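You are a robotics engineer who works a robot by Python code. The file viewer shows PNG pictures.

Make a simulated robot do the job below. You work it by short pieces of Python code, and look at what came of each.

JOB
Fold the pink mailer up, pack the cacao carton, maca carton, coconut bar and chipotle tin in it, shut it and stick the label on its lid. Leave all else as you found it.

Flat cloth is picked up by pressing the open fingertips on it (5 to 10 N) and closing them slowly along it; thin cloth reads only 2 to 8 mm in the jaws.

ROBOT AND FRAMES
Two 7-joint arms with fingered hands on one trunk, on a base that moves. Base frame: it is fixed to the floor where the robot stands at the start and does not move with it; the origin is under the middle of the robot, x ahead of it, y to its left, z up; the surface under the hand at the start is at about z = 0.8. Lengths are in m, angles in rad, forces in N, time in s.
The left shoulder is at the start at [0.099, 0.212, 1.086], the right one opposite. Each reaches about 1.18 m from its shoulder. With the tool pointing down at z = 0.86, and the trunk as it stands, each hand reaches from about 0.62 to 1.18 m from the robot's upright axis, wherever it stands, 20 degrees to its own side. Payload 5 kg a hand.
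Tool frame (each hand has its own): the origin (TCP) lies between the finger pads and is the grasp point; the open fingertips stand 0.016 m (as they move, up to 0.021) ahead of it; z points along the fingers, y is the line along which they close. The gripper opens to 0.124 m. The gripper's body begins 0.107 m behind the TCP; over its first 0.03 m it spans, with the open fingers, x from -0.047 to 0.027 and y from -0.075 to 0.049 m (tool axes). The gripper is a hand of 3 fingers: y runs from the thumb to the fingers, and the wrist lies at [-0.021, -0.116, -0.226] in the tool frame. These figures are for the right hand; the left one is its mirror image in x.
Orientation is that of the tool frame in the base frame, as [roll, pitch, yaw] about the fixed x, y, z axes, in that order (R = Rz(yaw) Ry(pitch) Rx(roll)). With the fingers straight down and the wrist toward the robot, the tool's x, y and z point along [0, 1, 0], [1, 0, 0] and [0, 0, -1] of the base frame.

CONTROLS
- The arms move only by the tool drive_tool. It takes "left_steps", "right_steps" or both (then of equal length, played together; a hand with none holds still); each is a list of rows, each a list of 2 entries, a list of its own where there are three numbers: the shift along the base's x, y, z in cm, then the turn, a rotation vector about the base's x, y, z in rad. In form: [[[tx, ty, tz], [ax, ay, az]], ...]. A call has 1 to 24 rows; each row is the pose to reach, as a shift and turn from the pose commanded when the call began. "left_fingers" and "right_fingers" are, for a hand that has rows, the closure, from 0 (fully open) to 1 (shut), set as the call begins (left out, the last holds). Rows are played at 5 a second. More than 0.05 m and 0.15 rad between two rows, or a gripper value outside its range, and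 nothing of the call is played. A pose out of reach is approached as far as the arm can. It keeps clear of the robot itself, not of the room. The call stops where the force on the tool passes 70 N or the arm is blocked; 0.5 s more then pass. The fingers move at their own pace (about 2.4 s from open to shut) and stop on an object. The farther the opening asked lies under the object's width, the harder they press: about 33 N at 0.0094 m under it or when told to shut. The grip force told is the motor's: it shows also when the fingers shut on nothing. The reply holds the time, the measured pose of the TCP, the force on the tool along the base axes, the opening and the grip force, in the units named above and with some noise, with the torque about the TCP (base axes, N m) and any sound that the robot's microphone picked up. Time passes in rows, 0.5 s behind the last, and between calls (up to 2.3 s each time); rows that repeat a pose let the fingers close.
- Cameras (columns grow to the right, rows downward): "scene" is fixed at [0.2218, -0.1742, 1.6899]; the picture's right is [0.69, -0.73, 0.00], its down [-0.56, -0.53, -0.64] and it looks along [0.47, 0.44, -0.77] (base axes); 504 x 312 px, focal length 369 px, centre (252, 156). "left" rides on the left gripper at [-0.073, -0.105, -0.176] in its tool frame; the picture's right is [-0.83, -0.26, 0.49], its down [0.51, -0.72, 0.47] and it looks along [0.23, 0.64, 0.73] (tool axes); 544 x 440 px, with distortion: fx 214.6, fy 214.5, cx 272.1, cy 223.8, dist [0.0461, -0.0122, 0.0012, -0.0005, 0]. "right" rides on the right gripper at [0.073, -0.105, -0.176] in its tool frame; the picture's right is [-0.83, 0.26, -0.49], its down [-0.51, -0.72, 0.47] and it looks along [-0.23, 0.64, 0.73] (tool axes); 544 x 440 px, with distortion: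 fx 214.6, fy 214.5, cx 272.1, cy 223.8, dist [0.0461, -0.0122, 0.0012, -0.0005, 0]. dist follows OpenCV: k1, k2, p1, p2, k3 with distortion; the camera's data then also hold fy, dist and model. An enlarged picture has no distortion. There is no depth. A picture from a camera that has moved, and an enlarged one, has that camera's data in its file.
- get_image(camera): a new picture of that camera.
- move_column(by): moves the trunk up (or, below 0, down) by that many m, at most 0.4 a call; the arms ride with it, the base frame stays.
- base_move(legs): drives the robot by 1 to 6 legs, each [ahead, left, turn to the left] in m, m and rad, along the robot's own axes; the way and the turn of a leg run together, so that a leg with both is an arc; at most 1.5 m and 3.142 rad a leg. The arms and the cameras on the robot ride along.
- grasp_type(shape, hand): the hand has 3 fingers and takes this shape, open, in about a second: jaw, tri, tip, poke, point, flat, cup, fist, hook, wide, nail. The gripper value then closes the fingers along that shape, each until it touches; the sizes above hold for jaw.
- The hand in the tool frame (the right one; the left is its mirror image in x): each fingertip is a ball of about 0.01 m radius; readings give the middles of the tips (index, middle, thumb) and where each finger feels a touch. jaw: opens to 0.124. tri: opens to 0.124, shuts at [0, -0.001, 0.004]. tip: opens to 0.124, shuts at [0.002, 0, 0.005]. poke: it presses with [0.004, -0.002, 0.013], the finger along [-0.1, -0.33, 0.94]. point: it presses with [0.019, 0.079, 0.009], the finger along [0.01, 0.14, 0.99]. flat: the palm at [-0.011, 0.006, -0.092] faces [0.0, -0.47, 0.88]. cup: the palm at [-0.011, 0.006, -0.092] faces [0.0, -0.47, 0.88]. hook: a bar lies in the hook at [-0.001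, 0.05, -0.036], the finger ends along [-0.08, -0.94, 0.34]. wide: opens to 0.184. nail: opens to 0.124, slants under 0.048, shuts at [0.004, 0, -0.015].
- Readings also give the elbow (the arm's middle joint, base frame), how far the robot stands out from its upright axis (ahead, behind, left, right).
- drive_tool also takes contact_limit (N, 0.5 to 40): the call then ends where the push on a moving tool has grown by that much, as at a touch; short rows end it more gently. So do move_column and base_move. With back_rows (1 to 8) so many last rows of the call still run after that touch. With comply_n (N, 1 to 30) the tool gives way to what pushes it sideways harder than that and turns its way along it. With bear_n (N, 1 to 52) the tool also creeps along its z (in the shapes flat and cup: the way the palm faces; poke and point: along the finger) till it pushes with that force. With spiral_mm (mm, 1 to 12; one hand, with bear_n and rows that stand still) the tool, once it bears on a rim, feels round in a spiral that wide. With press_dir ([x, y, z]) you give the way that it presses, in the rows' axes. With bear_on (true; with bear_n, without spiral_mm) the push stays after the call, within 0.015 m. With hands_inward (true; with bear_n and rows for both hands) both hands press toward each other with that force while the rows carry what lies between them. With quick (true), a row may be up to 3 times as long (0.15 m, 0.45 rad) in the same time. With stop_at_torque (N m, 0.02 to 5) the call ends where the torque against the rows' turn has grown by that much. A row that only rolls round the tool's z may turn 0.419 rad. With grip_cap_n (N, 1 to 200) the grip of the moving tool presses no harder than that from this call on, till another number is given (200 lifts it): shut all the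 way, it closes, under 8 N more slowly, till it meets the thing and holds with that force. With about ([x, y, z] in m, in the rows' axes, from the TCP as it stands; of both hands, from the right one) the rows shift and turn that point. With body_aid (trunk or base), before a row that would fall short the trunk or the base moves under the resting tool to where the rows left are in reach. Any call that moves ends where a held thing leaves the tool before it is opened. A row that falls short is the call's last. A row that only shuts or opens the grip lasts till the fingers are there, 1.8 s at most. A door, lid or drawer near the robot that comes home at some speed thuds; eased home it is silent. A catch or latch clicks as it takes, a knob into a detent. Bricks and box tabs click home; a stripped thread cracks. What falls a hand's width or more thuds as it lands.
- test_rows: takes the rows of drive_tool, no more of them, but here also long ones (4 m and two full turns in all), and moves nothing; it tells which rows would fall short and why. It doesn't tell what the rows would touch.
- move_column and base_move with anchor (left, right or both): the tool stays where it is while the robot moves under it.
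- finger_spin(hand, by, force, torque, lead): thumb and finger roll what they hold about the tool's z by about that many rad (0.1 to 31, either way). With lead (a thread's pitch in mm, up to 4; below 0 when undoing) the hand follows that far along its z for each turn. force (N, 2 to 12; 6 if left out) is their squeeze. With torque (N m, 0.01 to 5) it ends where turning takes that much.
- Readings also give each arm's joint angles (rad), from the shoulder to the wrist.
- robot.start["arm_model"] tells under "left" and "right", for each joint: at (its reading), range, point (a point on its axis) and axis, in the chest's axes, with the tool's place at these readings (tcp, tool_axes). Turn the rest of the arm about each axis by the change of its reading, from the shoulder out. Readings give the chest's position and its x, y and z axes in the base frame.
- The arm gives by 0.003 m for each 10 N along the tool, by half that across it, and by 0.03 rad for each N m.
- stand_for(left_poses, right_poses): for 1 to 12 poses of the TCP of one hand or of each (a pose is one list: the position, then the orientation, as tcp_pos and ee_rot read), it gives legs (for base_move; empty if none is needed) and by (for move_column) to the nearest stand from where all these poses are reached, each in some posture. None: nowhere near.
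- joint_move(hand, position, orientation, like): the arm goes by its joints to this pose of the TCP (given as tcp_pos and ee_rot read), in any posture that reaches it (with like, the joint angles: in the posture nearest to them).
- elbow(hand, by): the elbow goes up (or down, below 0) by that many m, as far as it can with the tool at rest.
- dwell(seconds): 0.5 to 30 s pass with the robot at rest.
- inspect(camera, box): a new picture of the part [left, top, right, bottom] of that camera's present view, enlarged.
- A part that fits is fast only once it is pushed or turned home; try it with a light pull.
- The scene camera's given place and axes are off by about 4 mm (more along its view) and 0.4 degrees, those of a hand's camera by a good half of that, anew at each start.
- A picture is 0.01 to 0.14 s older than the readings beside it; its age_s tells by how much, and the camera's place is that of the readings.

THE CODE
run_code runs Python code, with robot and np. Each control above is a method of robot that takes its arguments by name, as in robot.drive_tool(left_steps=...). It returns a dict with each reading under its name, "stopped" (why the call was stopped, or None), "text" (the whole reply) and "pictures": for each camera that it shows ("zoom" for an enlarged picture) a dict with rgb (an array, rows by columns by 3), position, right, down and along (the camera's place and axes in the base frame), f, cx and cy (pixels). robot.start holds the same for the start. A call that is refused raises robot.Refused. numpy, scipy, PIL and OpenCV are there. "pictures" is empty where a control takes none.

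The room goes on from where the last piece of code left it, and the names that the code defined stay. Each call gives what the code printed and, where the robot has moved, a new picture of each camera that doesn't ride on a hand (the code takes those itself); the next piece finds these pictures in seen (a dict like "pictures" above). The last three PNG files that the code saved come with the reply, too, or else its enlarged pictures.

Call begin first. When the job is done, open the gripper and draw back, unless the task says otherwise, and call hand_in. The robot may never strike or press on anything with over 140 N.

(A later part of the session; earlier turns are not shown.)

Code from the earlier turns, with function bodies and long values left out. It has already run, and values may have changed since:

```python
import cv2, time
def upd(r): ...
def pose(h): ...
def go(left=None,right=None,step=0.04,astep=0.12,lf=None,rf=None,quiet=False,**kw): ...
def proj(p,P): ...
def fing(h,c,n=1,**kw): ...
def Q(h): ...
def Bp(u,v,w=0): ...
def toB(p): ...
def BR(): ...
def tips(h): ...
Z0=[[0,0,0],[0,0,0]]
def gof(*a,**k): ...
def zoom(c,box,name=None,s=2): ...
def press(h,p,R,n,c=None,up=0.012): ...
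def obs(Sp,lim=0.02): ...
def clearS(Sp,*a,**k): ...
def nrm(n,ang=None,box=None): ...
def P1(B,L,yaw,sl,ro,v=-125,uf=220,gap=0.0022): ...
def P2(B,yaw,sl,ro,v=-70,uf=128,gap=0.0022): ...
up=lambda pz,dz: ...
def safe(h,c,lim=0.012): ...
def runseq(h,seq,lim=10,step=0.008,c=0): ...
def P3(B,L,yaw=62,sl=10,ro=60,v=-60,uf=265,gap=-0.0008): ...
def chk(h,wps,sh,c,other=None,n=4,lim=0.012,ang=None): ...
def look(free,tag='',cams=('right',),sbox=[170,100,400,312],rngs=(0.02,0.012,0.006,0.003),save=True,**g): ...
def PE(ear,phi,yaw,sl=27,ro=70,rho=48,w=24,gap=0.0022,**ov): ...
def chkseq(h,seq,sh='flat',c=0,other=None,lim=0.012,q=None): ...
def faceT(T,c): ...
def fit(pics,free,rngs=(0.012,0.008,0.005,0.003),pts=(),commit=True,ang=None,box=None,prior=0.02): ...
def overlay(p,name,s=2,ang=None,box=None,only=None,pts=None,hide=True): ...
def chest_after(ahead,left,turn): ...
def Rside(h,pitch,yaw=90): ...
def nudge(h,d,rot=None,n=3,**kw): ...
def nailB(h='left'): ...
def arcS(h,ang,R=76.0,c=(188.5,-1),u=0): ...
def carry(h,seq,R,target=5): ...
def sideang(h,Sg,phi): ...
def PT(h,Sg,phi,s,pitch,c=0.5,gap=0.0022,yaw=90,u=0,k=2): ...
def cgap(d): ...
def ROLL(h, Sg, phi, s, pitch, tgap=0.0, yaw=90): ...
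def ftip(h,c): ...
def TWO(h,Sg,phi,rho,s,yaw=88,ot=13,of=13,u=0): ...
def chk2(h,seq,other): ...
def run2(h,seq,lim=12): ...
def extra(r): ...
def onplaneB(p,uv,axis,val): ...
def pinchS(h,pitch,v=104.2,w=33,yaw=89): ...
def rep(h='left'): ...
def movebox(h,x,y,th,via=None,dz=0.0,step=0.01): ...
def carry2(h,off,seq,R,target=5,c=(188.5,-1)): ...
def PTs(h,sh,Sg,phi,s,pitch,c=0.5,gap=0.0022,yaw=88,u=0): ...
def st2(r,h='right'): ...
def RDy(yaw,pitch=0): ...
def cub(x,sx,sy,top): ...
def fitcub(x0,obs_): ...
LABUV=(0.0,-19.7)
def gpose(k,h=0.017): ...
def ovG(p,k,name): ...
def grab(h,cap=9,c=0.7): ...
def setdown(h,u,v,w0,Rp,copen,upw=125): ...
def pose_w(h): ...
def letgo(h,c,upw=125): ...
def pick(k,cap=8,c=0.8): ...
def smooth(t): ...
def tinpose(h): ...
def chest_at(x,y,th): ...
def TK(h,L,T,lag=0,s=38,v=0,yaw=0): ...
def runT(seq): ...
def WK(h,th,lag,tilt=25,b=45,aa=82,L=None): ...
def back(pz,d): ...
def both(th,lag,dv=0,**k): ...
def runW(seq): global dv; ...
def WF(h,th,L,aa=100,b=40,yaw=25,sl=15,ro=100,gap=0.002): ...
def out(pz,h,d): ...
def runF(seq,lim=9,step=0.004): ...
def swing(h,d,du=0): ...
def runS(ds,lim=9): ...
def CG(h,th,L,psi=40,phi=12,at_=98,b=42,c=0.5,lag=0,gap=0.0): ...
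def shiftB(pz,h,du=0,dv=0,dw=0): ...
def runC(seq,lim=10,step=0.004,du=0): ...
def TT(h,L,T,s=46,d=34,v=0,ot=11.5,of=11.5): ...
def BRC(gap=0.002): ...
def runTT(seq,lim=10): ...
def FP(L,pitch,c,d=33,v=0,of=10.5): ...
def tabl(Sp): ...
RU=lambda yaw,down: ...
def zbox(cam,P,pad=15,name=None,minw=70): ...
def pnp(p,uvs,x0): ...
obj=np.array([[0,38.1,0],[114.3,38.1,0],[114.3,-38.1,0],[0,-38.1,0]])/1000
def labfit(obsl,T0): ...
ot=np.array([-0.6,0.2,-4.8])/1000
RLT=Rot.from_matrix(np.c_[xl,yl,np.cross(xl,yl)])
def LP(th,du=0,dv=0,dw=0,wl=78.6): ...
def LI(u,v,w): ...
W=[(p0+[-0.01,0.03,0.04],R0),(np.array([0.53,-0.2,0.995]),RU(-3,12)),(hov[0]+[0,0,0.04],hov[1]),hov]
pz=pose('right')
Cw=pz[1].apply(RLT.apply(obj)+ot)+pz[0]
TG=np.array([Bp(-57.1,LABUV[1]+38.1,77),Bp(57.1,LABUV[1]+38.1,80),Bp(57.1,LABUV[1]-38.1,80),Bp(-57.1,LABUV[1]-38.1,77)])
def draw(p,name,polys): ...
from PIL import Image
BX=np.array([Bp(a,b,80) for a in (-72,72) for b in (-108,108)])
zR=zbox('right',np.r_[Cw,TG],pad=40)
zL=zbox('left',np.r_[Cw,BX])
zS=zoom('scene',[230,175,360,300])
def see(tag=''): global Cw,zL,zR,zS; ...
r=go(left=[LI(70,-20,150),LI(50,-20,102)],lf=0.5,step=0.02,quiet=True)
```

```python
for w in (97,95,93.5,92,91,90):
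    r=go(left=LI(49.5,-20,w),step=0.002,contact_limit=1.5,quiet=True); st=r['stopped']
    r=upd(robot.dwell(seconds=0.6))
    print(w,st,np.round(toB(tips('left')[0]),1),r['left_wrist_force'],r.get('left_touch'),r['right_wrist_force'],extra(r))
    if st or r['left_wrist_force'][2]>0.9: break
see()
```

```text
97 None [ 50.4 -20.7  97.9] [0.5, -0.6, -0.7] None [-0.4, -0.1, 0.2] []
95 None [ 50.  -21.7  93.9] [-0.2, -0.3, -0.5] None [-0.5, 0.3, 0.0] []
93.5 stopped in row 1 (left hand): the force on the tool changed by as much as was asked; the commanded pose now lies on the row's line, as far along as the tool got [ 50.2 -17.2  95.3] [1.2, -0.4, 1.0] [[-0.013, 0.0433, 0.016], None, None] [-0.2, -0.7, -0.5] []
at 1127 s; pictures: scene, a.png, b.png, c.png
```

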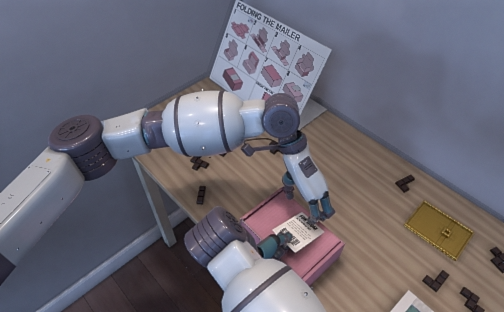

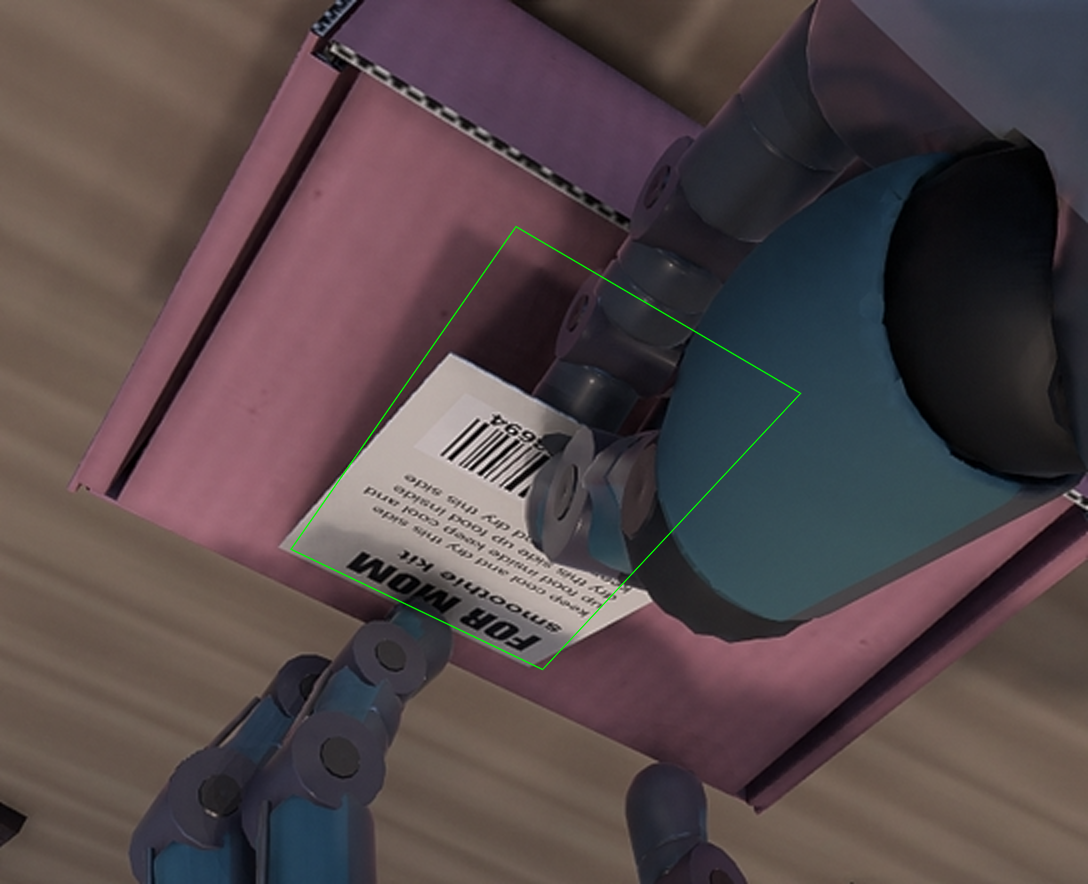

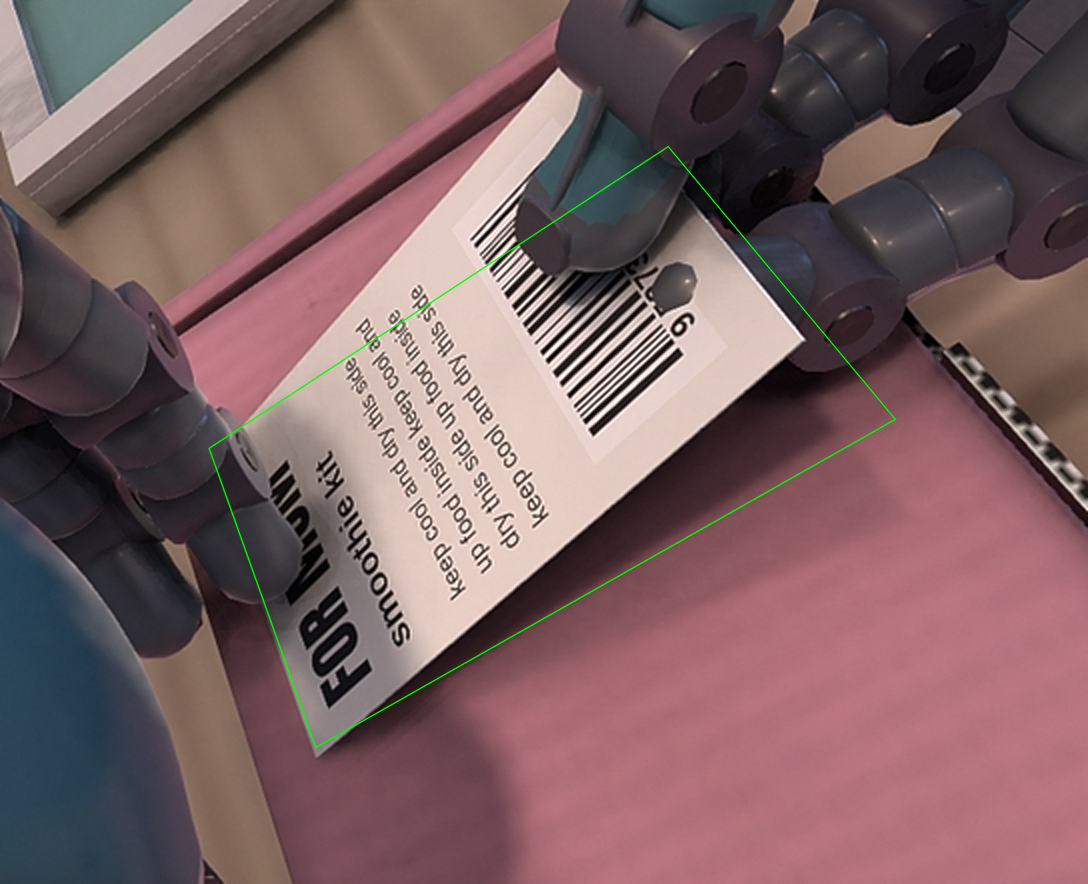

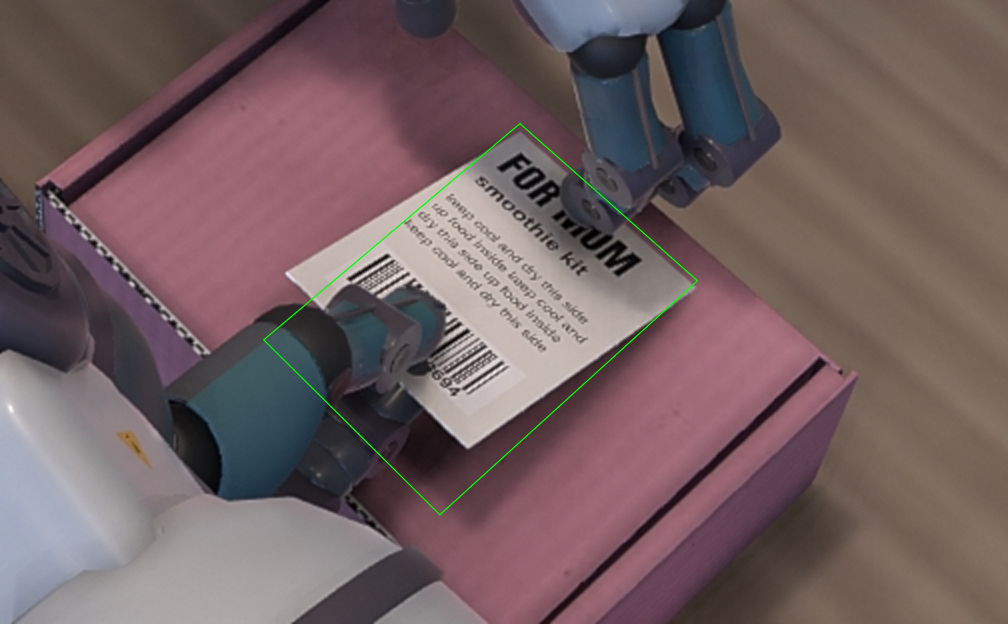

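```python
r=nudge('right',[0,0,0.003],n=4,right_fingers=0.92); st2(r); print(r.get('right_touch'),r['left_wrist_force'],r.get('left_touch'))
r=nudge('left',[0,0,-0.001],n=2); print(r['left_wrist_force'],r.get('left_touch'))
r=nudge('right',BR().apply([-0.006,0,0.002]),n=4); st2(r); print(r.get('right_touch'),r['left_wrist_force'],r.get('left_touch'))
see()
```

```text
t 1129.2 w 0.009 g 0.0 F [-0.2  0.8  0.4] [-45.1 -21.5 114.9] None []
None [-0.8, -0.3, 0.3] None
[0.2, 0.4, 0.9] [[-0.013, 0.0437, 0.0162], None, None]
t 1131.0 w 0.009 g 0.1 F [-0.2 -0.1 -0.1] [-51.9 -22.2 117.9] None []
None [0.1, -0.2, 1.6] [[-0.0132, 0.0438, 0.0162], None, None]
at 1131 s; pictures: scene, a.png, b.png, c.png
```

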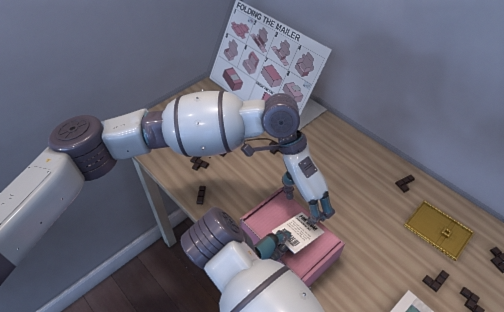

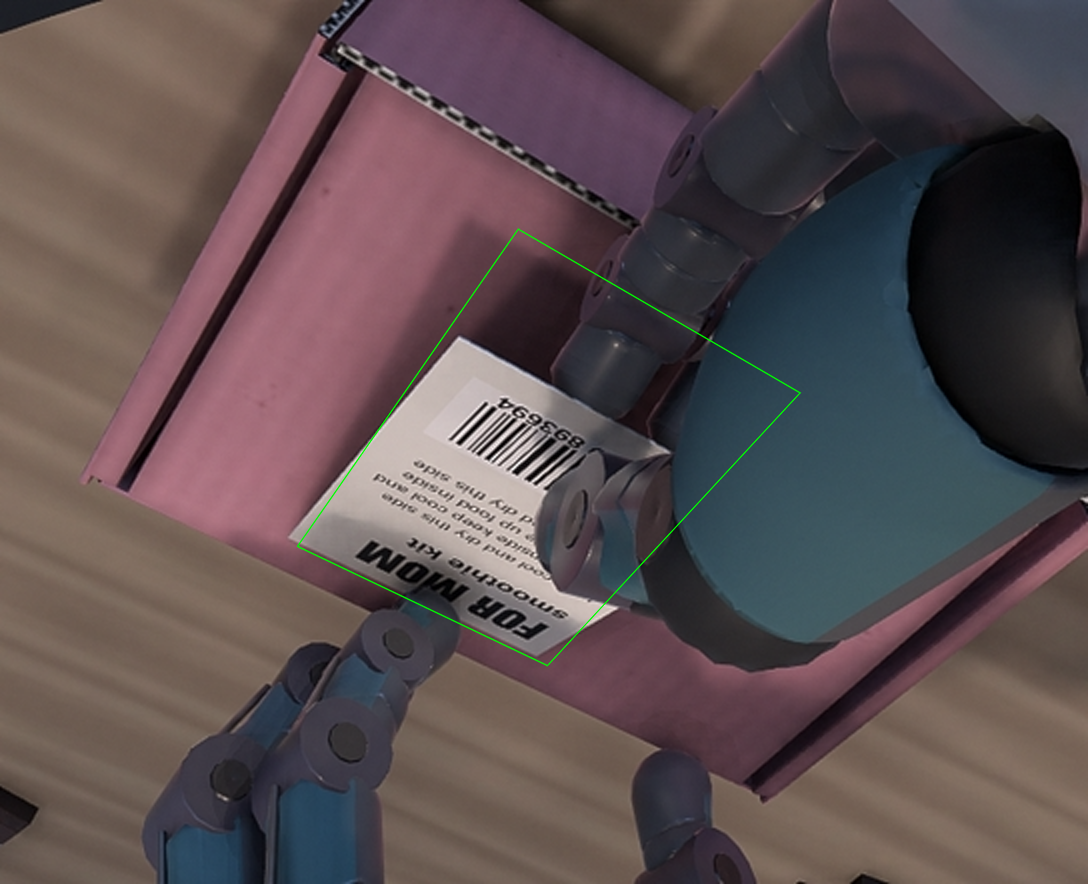

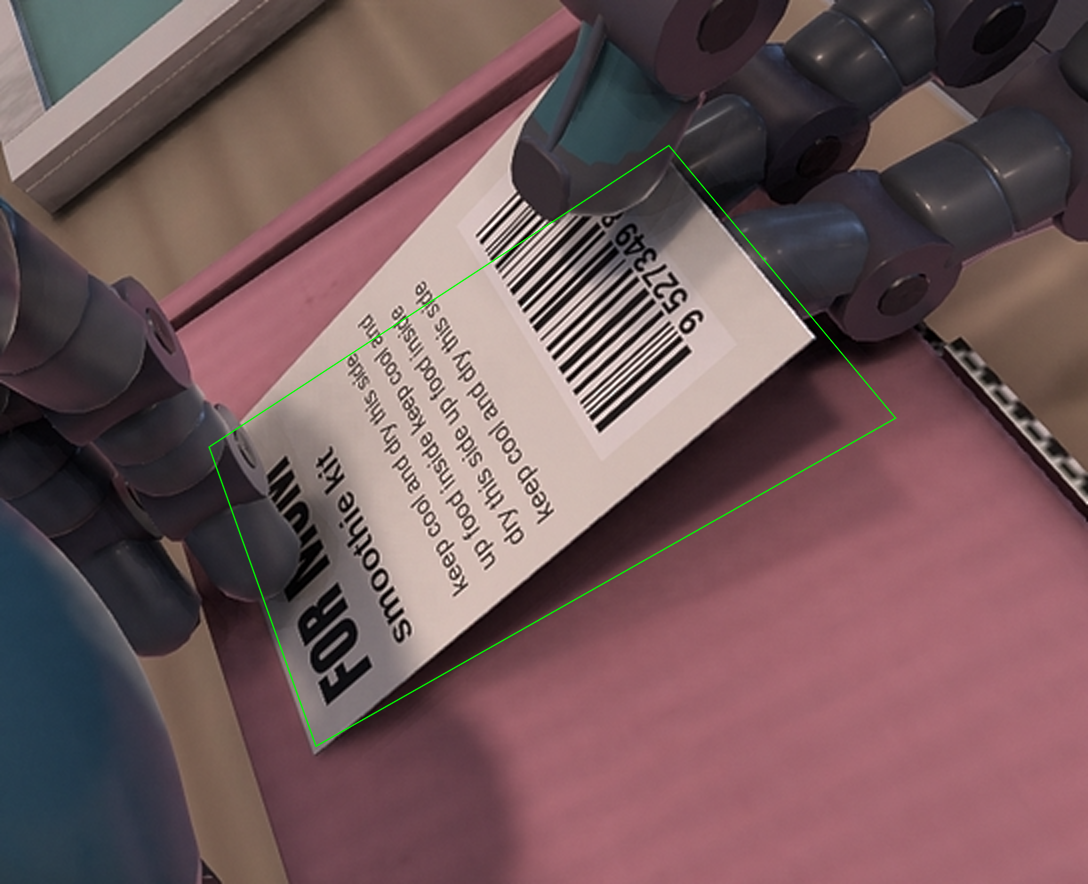

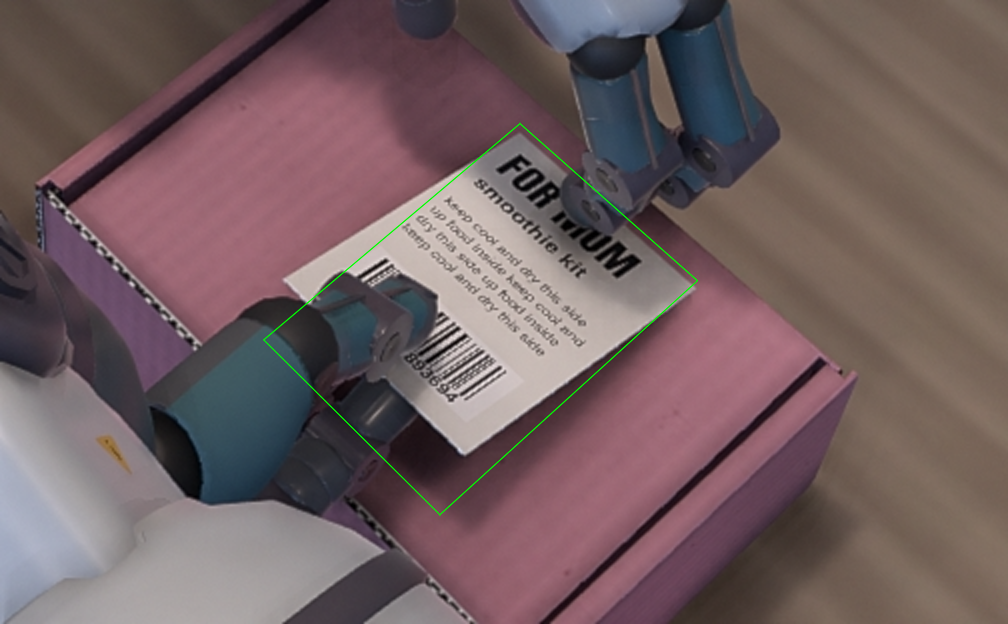

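```python
r=nudge('right',BR().apply([-0.028,0,0.001]),n=14); st2(r); print(r.get('right_touch'),r['left_wrist_force'],r.get('left_touch'))
see()
```

```text
t 1134.1 w 0.009 g 0.1 F [ 0.7 -1.   0.2] [-78.4 -22.8 119.7] None []
None [0.6, -0.3, -0.1] None
at 1134 s; pictures: scene, a.png, b.png, c.png
```

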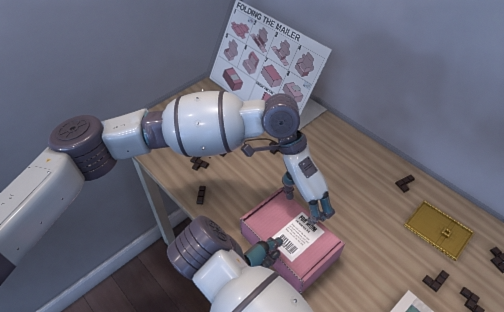

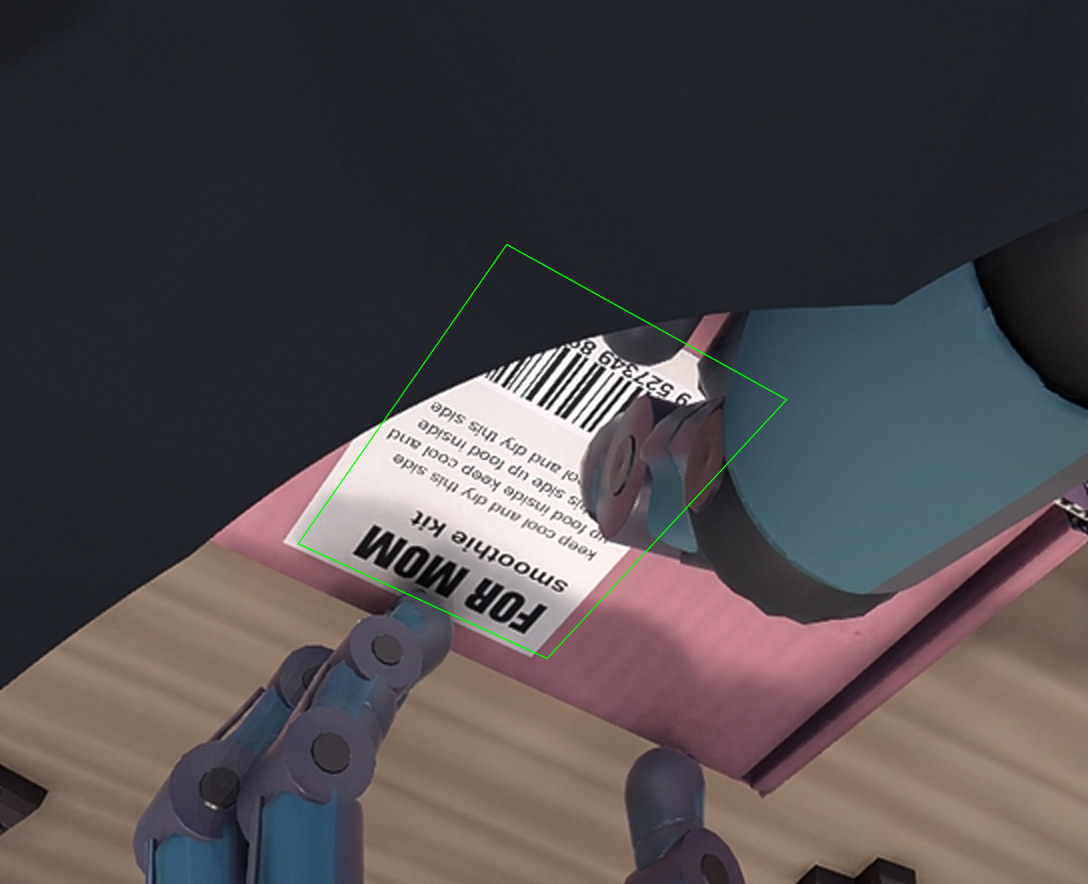

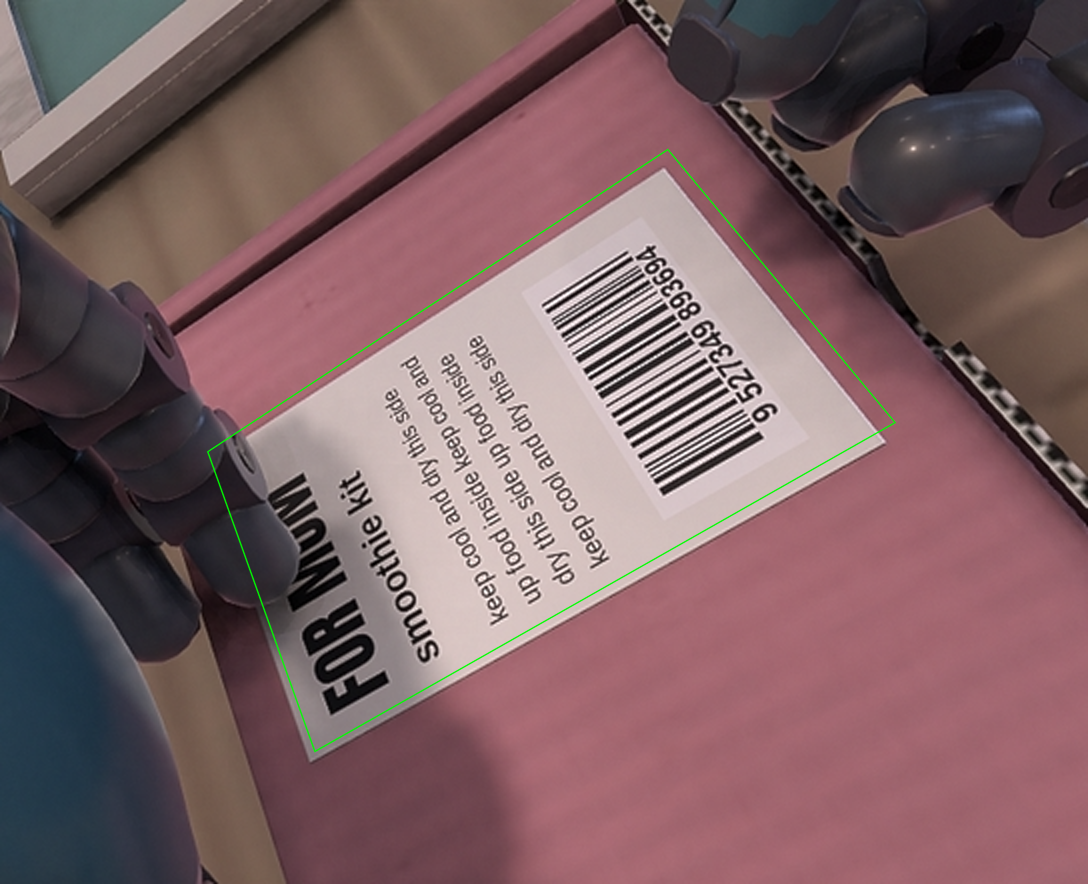

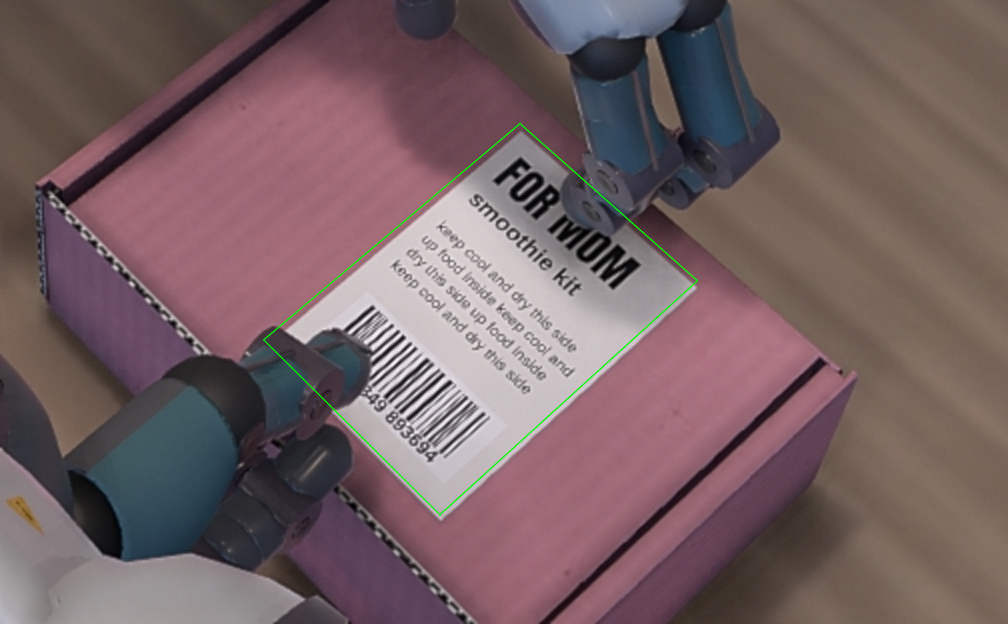

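```python
p0,R0=pose('right')
r=go(right=[(p0+[-0.01,-0.05,0.03],R0),(np.array([0.47,-0.26,1.03]),RU(0,20))],step=0.03,quiet=True); st2(r); print(Q('right'))
Rpr=BR()*RDy(-90,0)
pl=pose('left')
r=gof(left=(pl[0]+[0,0,0.025],pl[1]),step=0.01,quiet=True)
r=go(left=(Bp(3,-20,115),Rpr),lf=1.0,grip_cap_n=10,step=0.01,quiet=True); st2(r,'left')
r=fing('left',1.0,n=3)
r=press('left',Bp(3,-20,94),Rpr,8); st2(r,'left'); print(np.round([toB(t) for t in tips('left')],1),r.get('left_touch'))
r=upd(robot.dwell(seconds=1.5)); st2(r,'left')
see()
```

```text
t 1137.0 w 0.009 g 0.0 F [-0.9  0.   0.1] [-107.7 -330.2  227.4] None []
[ 2.046  1.119 -1.087  2.283  1.258 -1.567 -2.157]
t 1139.9 w 0.018 g 0.1 F [ 0.  -0.1 -0.4] [  2.9 -20.8 115.7] None []
t 1144.5 stopped: None
  left [0.6084, 0.0419, 0.895] [-3.14, 0.0, -0.097] F [1.0, 0.5, 7.7] w 0.0002 g 9.8
   * left_mean force: [0.44, 0.74, 7.05]
   * left_still pressing with: 8
   * left_touch: [-, -, [-0.0031, -0.0049, 0.0096]]
   * right_mean force: [0.03, -0.31, -0.14]
   * left joints allow a turn about the tool's z of: [2.269, -3.665]
t 1144.5 w 0.0002 g 9.8 F [0.9 0.6 7.7] [  2.3 -19.1  92.5] None []
[[ -6.7 -24.9  87.9]
 [ 18.5 -23.6  89.2]
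 [  2.5 -13.   89.5]] [None, None, [-0.0031, -0.0049, 0.0096]]
t 1146.0 w 0.0002 g 10.1 F [0.6 0.1 7. ] [  2.4 -19.1  92.5] None []
at 1146 s; pictures: scene, a.png, b.png, c.png
```

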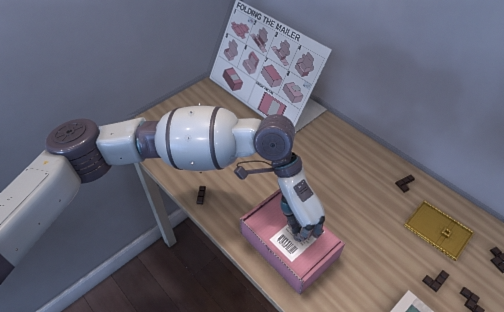

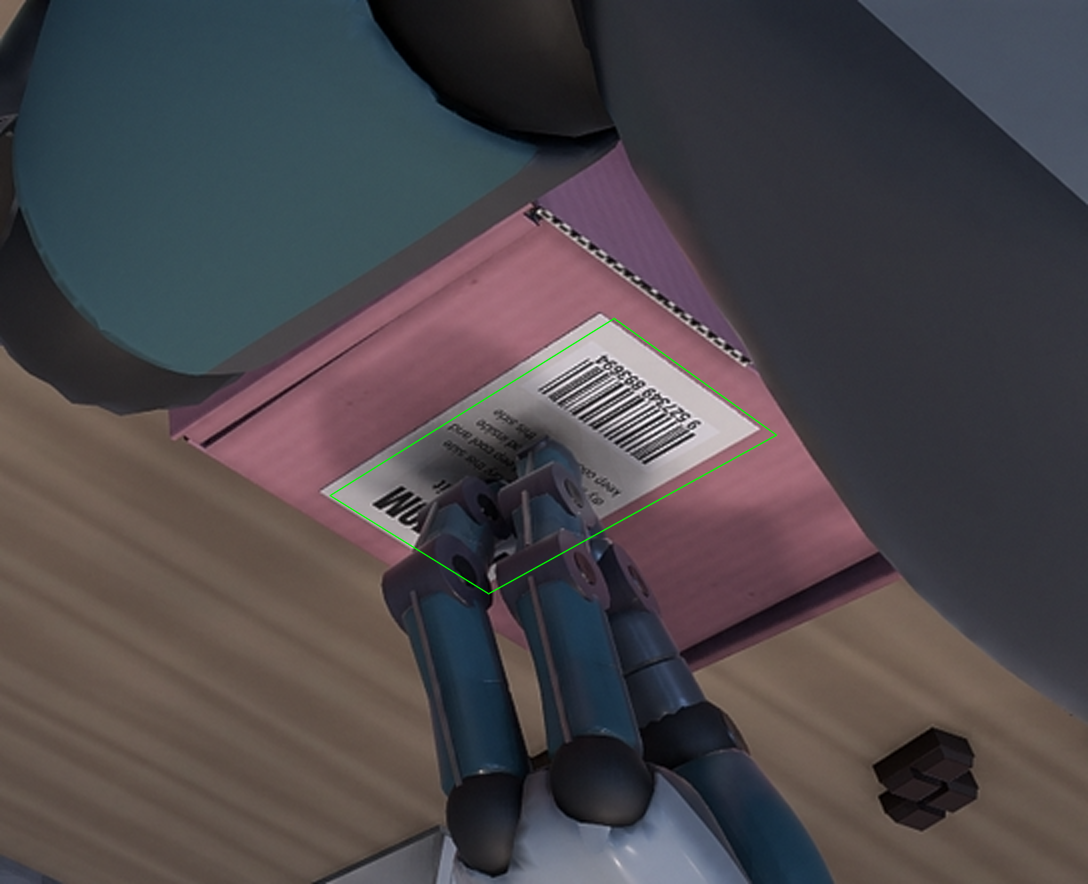

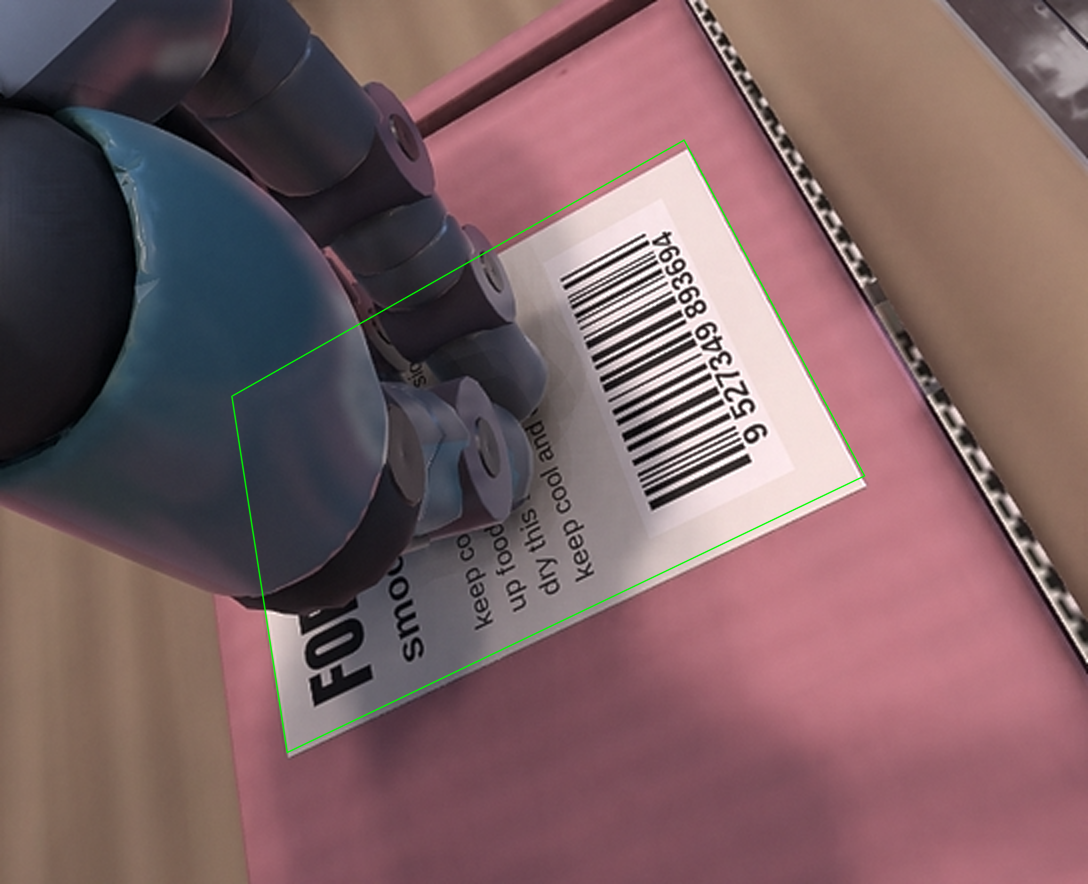

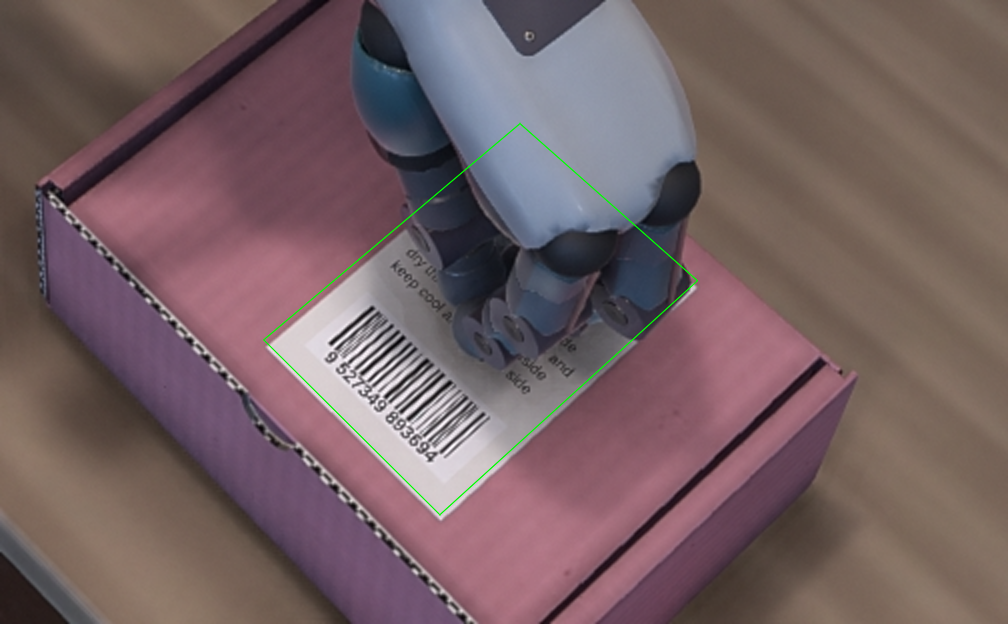

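```python
def lift():
    pl=pose('left'); return gof(left=(pl[0]+[0,0,0.014],pl[1]),step=0.007,quiet=True)
for u,v in ((-39,-20),(-39,2),(0,2),(36,2),(36,-20),(36,-42),(0,-42),(-39,-42)):
    lift()
    wz=93+u*0.026
    r=gof(left=(Bp(u,v,wz+10),Rpr),step=0.02,quiet=True)
    r=go(left=(Bp(u,v,wz-5),Rpr),step=0.003,contact_limit=2.5,quiet=True)
    r=upd(robot.drive_tool(left_steps=[Z0]*8,bear_n=10,bear_on=True)); print((u,v),end=' '); st2(r,'left')
    if r['stopped']: break
lift()
see()
```

```text
(-39, -20) t 1151.6 w 0.0002 g 9.7 F [ 0.8  1.1 10.1] [-39.6 -20.5  90.9] None []
(-39, 2) t 1156.5 w 0.0002 g 9.4 F [0.5 1.4 9.8] [-39.2   2.2  90. ] None []
(0, 2) t 1161.7 w 0.0002 g 9.6 F [2.3 0.6 8.9] [-1.1  2.  91.8] None []
(36, 2) t 1166.8 w 0.0002 g 9.8 F [1.3 0.1 9.8] [35.5  0.8 92.5] None []
(36, -20) t 1172.0 w 0.0002 g 9.9 F [-1.2 -0.7  9.3] [ 34.6 -20.1  94.2] None []
(36, -42) t 1177.0 w 0.0002 g 9.7 F [ 1.  -0.2  9.7] [ 34.9 -43.2  93.7] None []
(0, -42) t 1182.4 w 0.0002 g 10.3 F [ 0.1  0.2 10.7] [  0.3 -43.   92.3] None []
(-39, -42) t 1187.8 w 0.0002 g 9.8 F [-0.1  0.8 10.6] [-38.6 -41.2  90.3] None []
at 1189 s; pictures: scene, a.png, b.png, c.png
```

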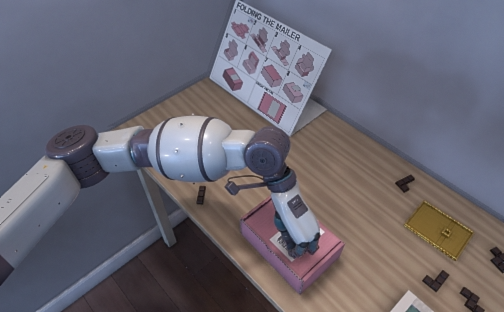

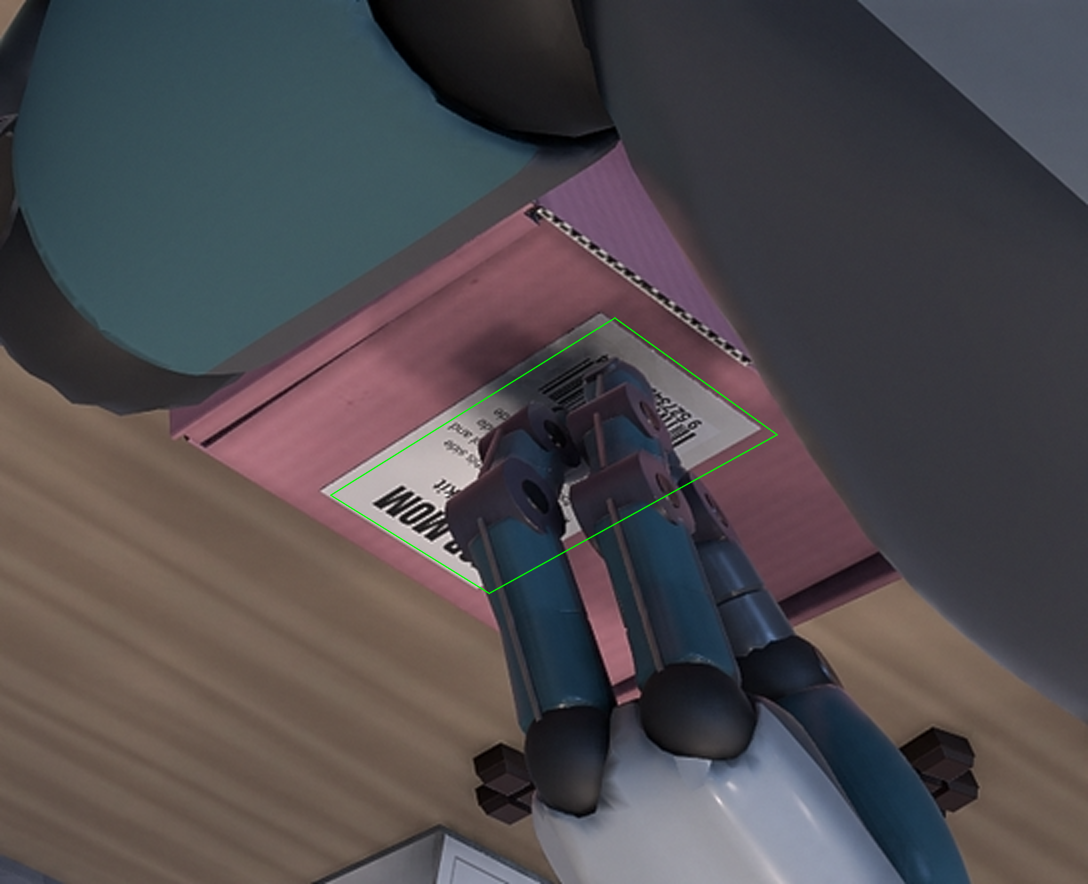

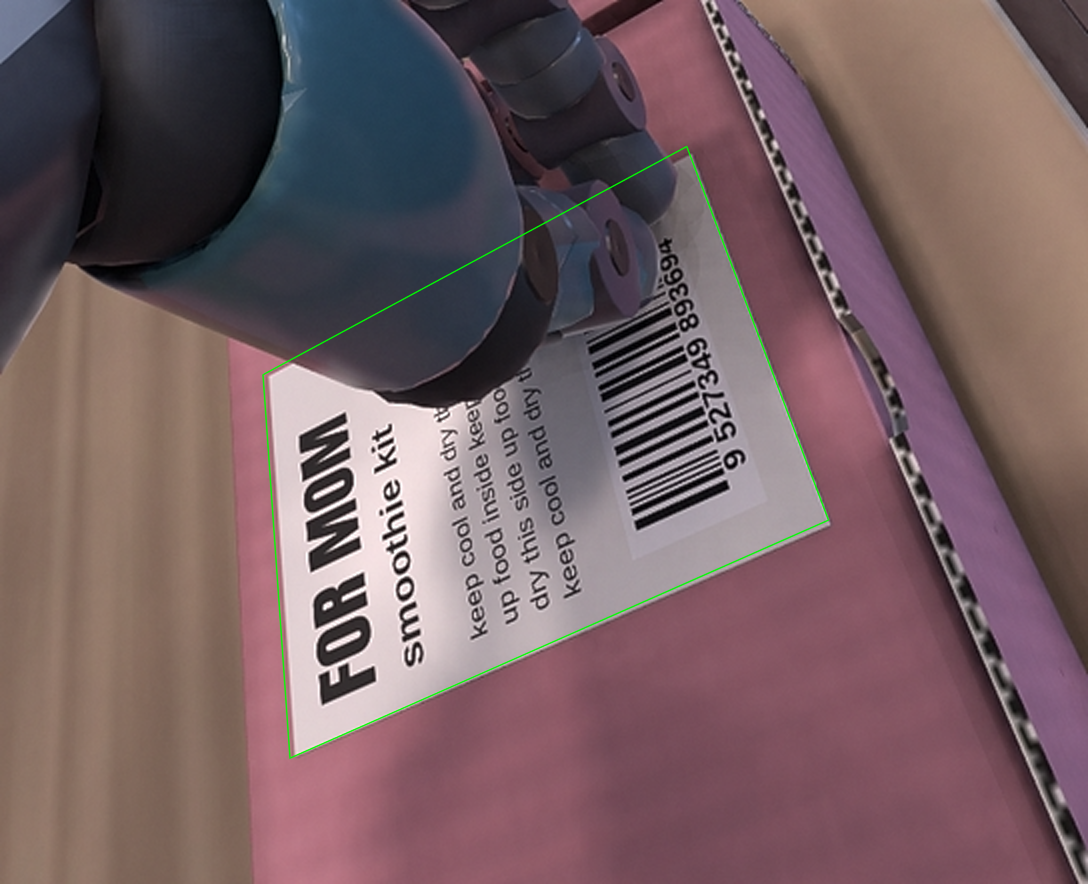

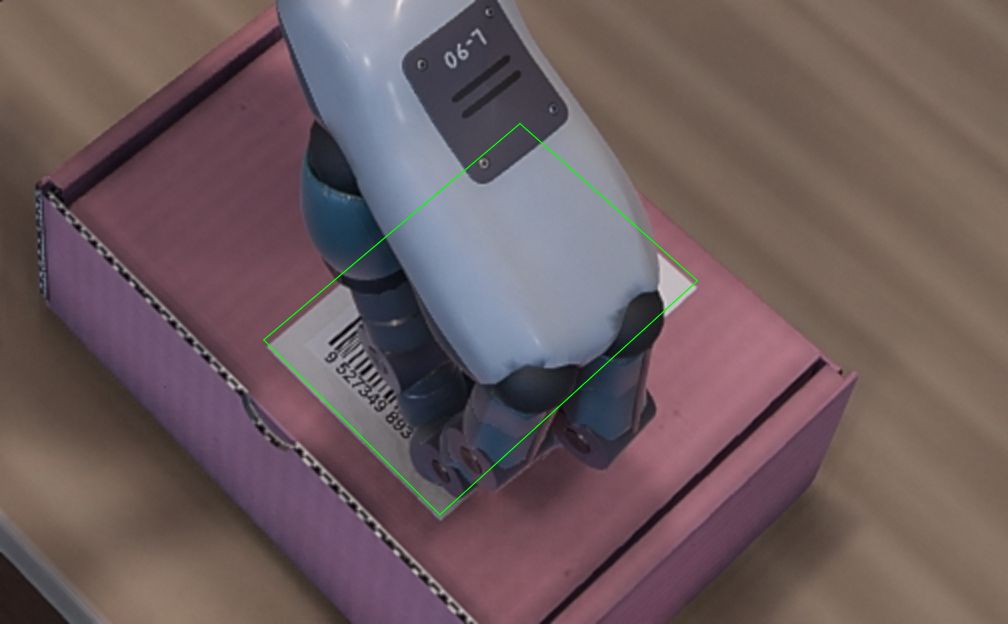

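```python
r=gof(left=(Bp(-2,-20,103),Rpr),step=0.02,quiet=True)
r=go(left=(Bp(-2,-20,88),Rpr),step=0.003,contact_limit=2.5,quiet=True)
r=upd(robot.drive_tool(left_steps=[Z0]*14,bear_n=15,bear_on=True)); st2(r,'left')
r=upd(robot.drive_tool(left_steps=[Z0]*10,bear_n=3,bear_on=True)); st2(r,'left')
z0=zoom('scene',[255,195,345,275]); zr0=zbox('right',TG,pad=45)
d=BR().apply([0,0.008,0])
r=upd(robot.drive_tool(left_steps=[[[float(x) for x in d*100*(i+1)/8],[0,0,0]] for i in range(8)],bear_n=3,bear_on=True)); st2(r,'left')
lift()
see()
print([np.round(proj(p,TG)*2).tolist() for p in (zr0,zR)])
Image.fromarray(cv2.resize(np.abs(z0['rgb'].astype(int)-zS['rgb'].astype(int)).astype(np.uint8),None,fx=2,fy=2)).save('d.png')
```

```text
t 1194.2 w 0.0002 g 10.0 F [ 0.4  1.1 14.5] [ -2.7 -20.1  92.1] None []
t 1196.4 w 0.0002 g 9.7 F [2.1 0.4 3.8] [ -2.7 -20.1  92.2] None []
t 1198.3 w 0.0002 g 10.1 F [-1.1 -0.5  2.8] [ -1.1 -12.8  92.1] None []
[[[776.0, 434.0], [488.0, 593.0], [330.0, 494.0], [614.0, 317.0]], [[780.0, 428.0], [491.0, 588.0], [333.0, 490.0], [618.0, 312.0]]]
at 1199 s; pictures: scene, b.png, c.png, d.png
```

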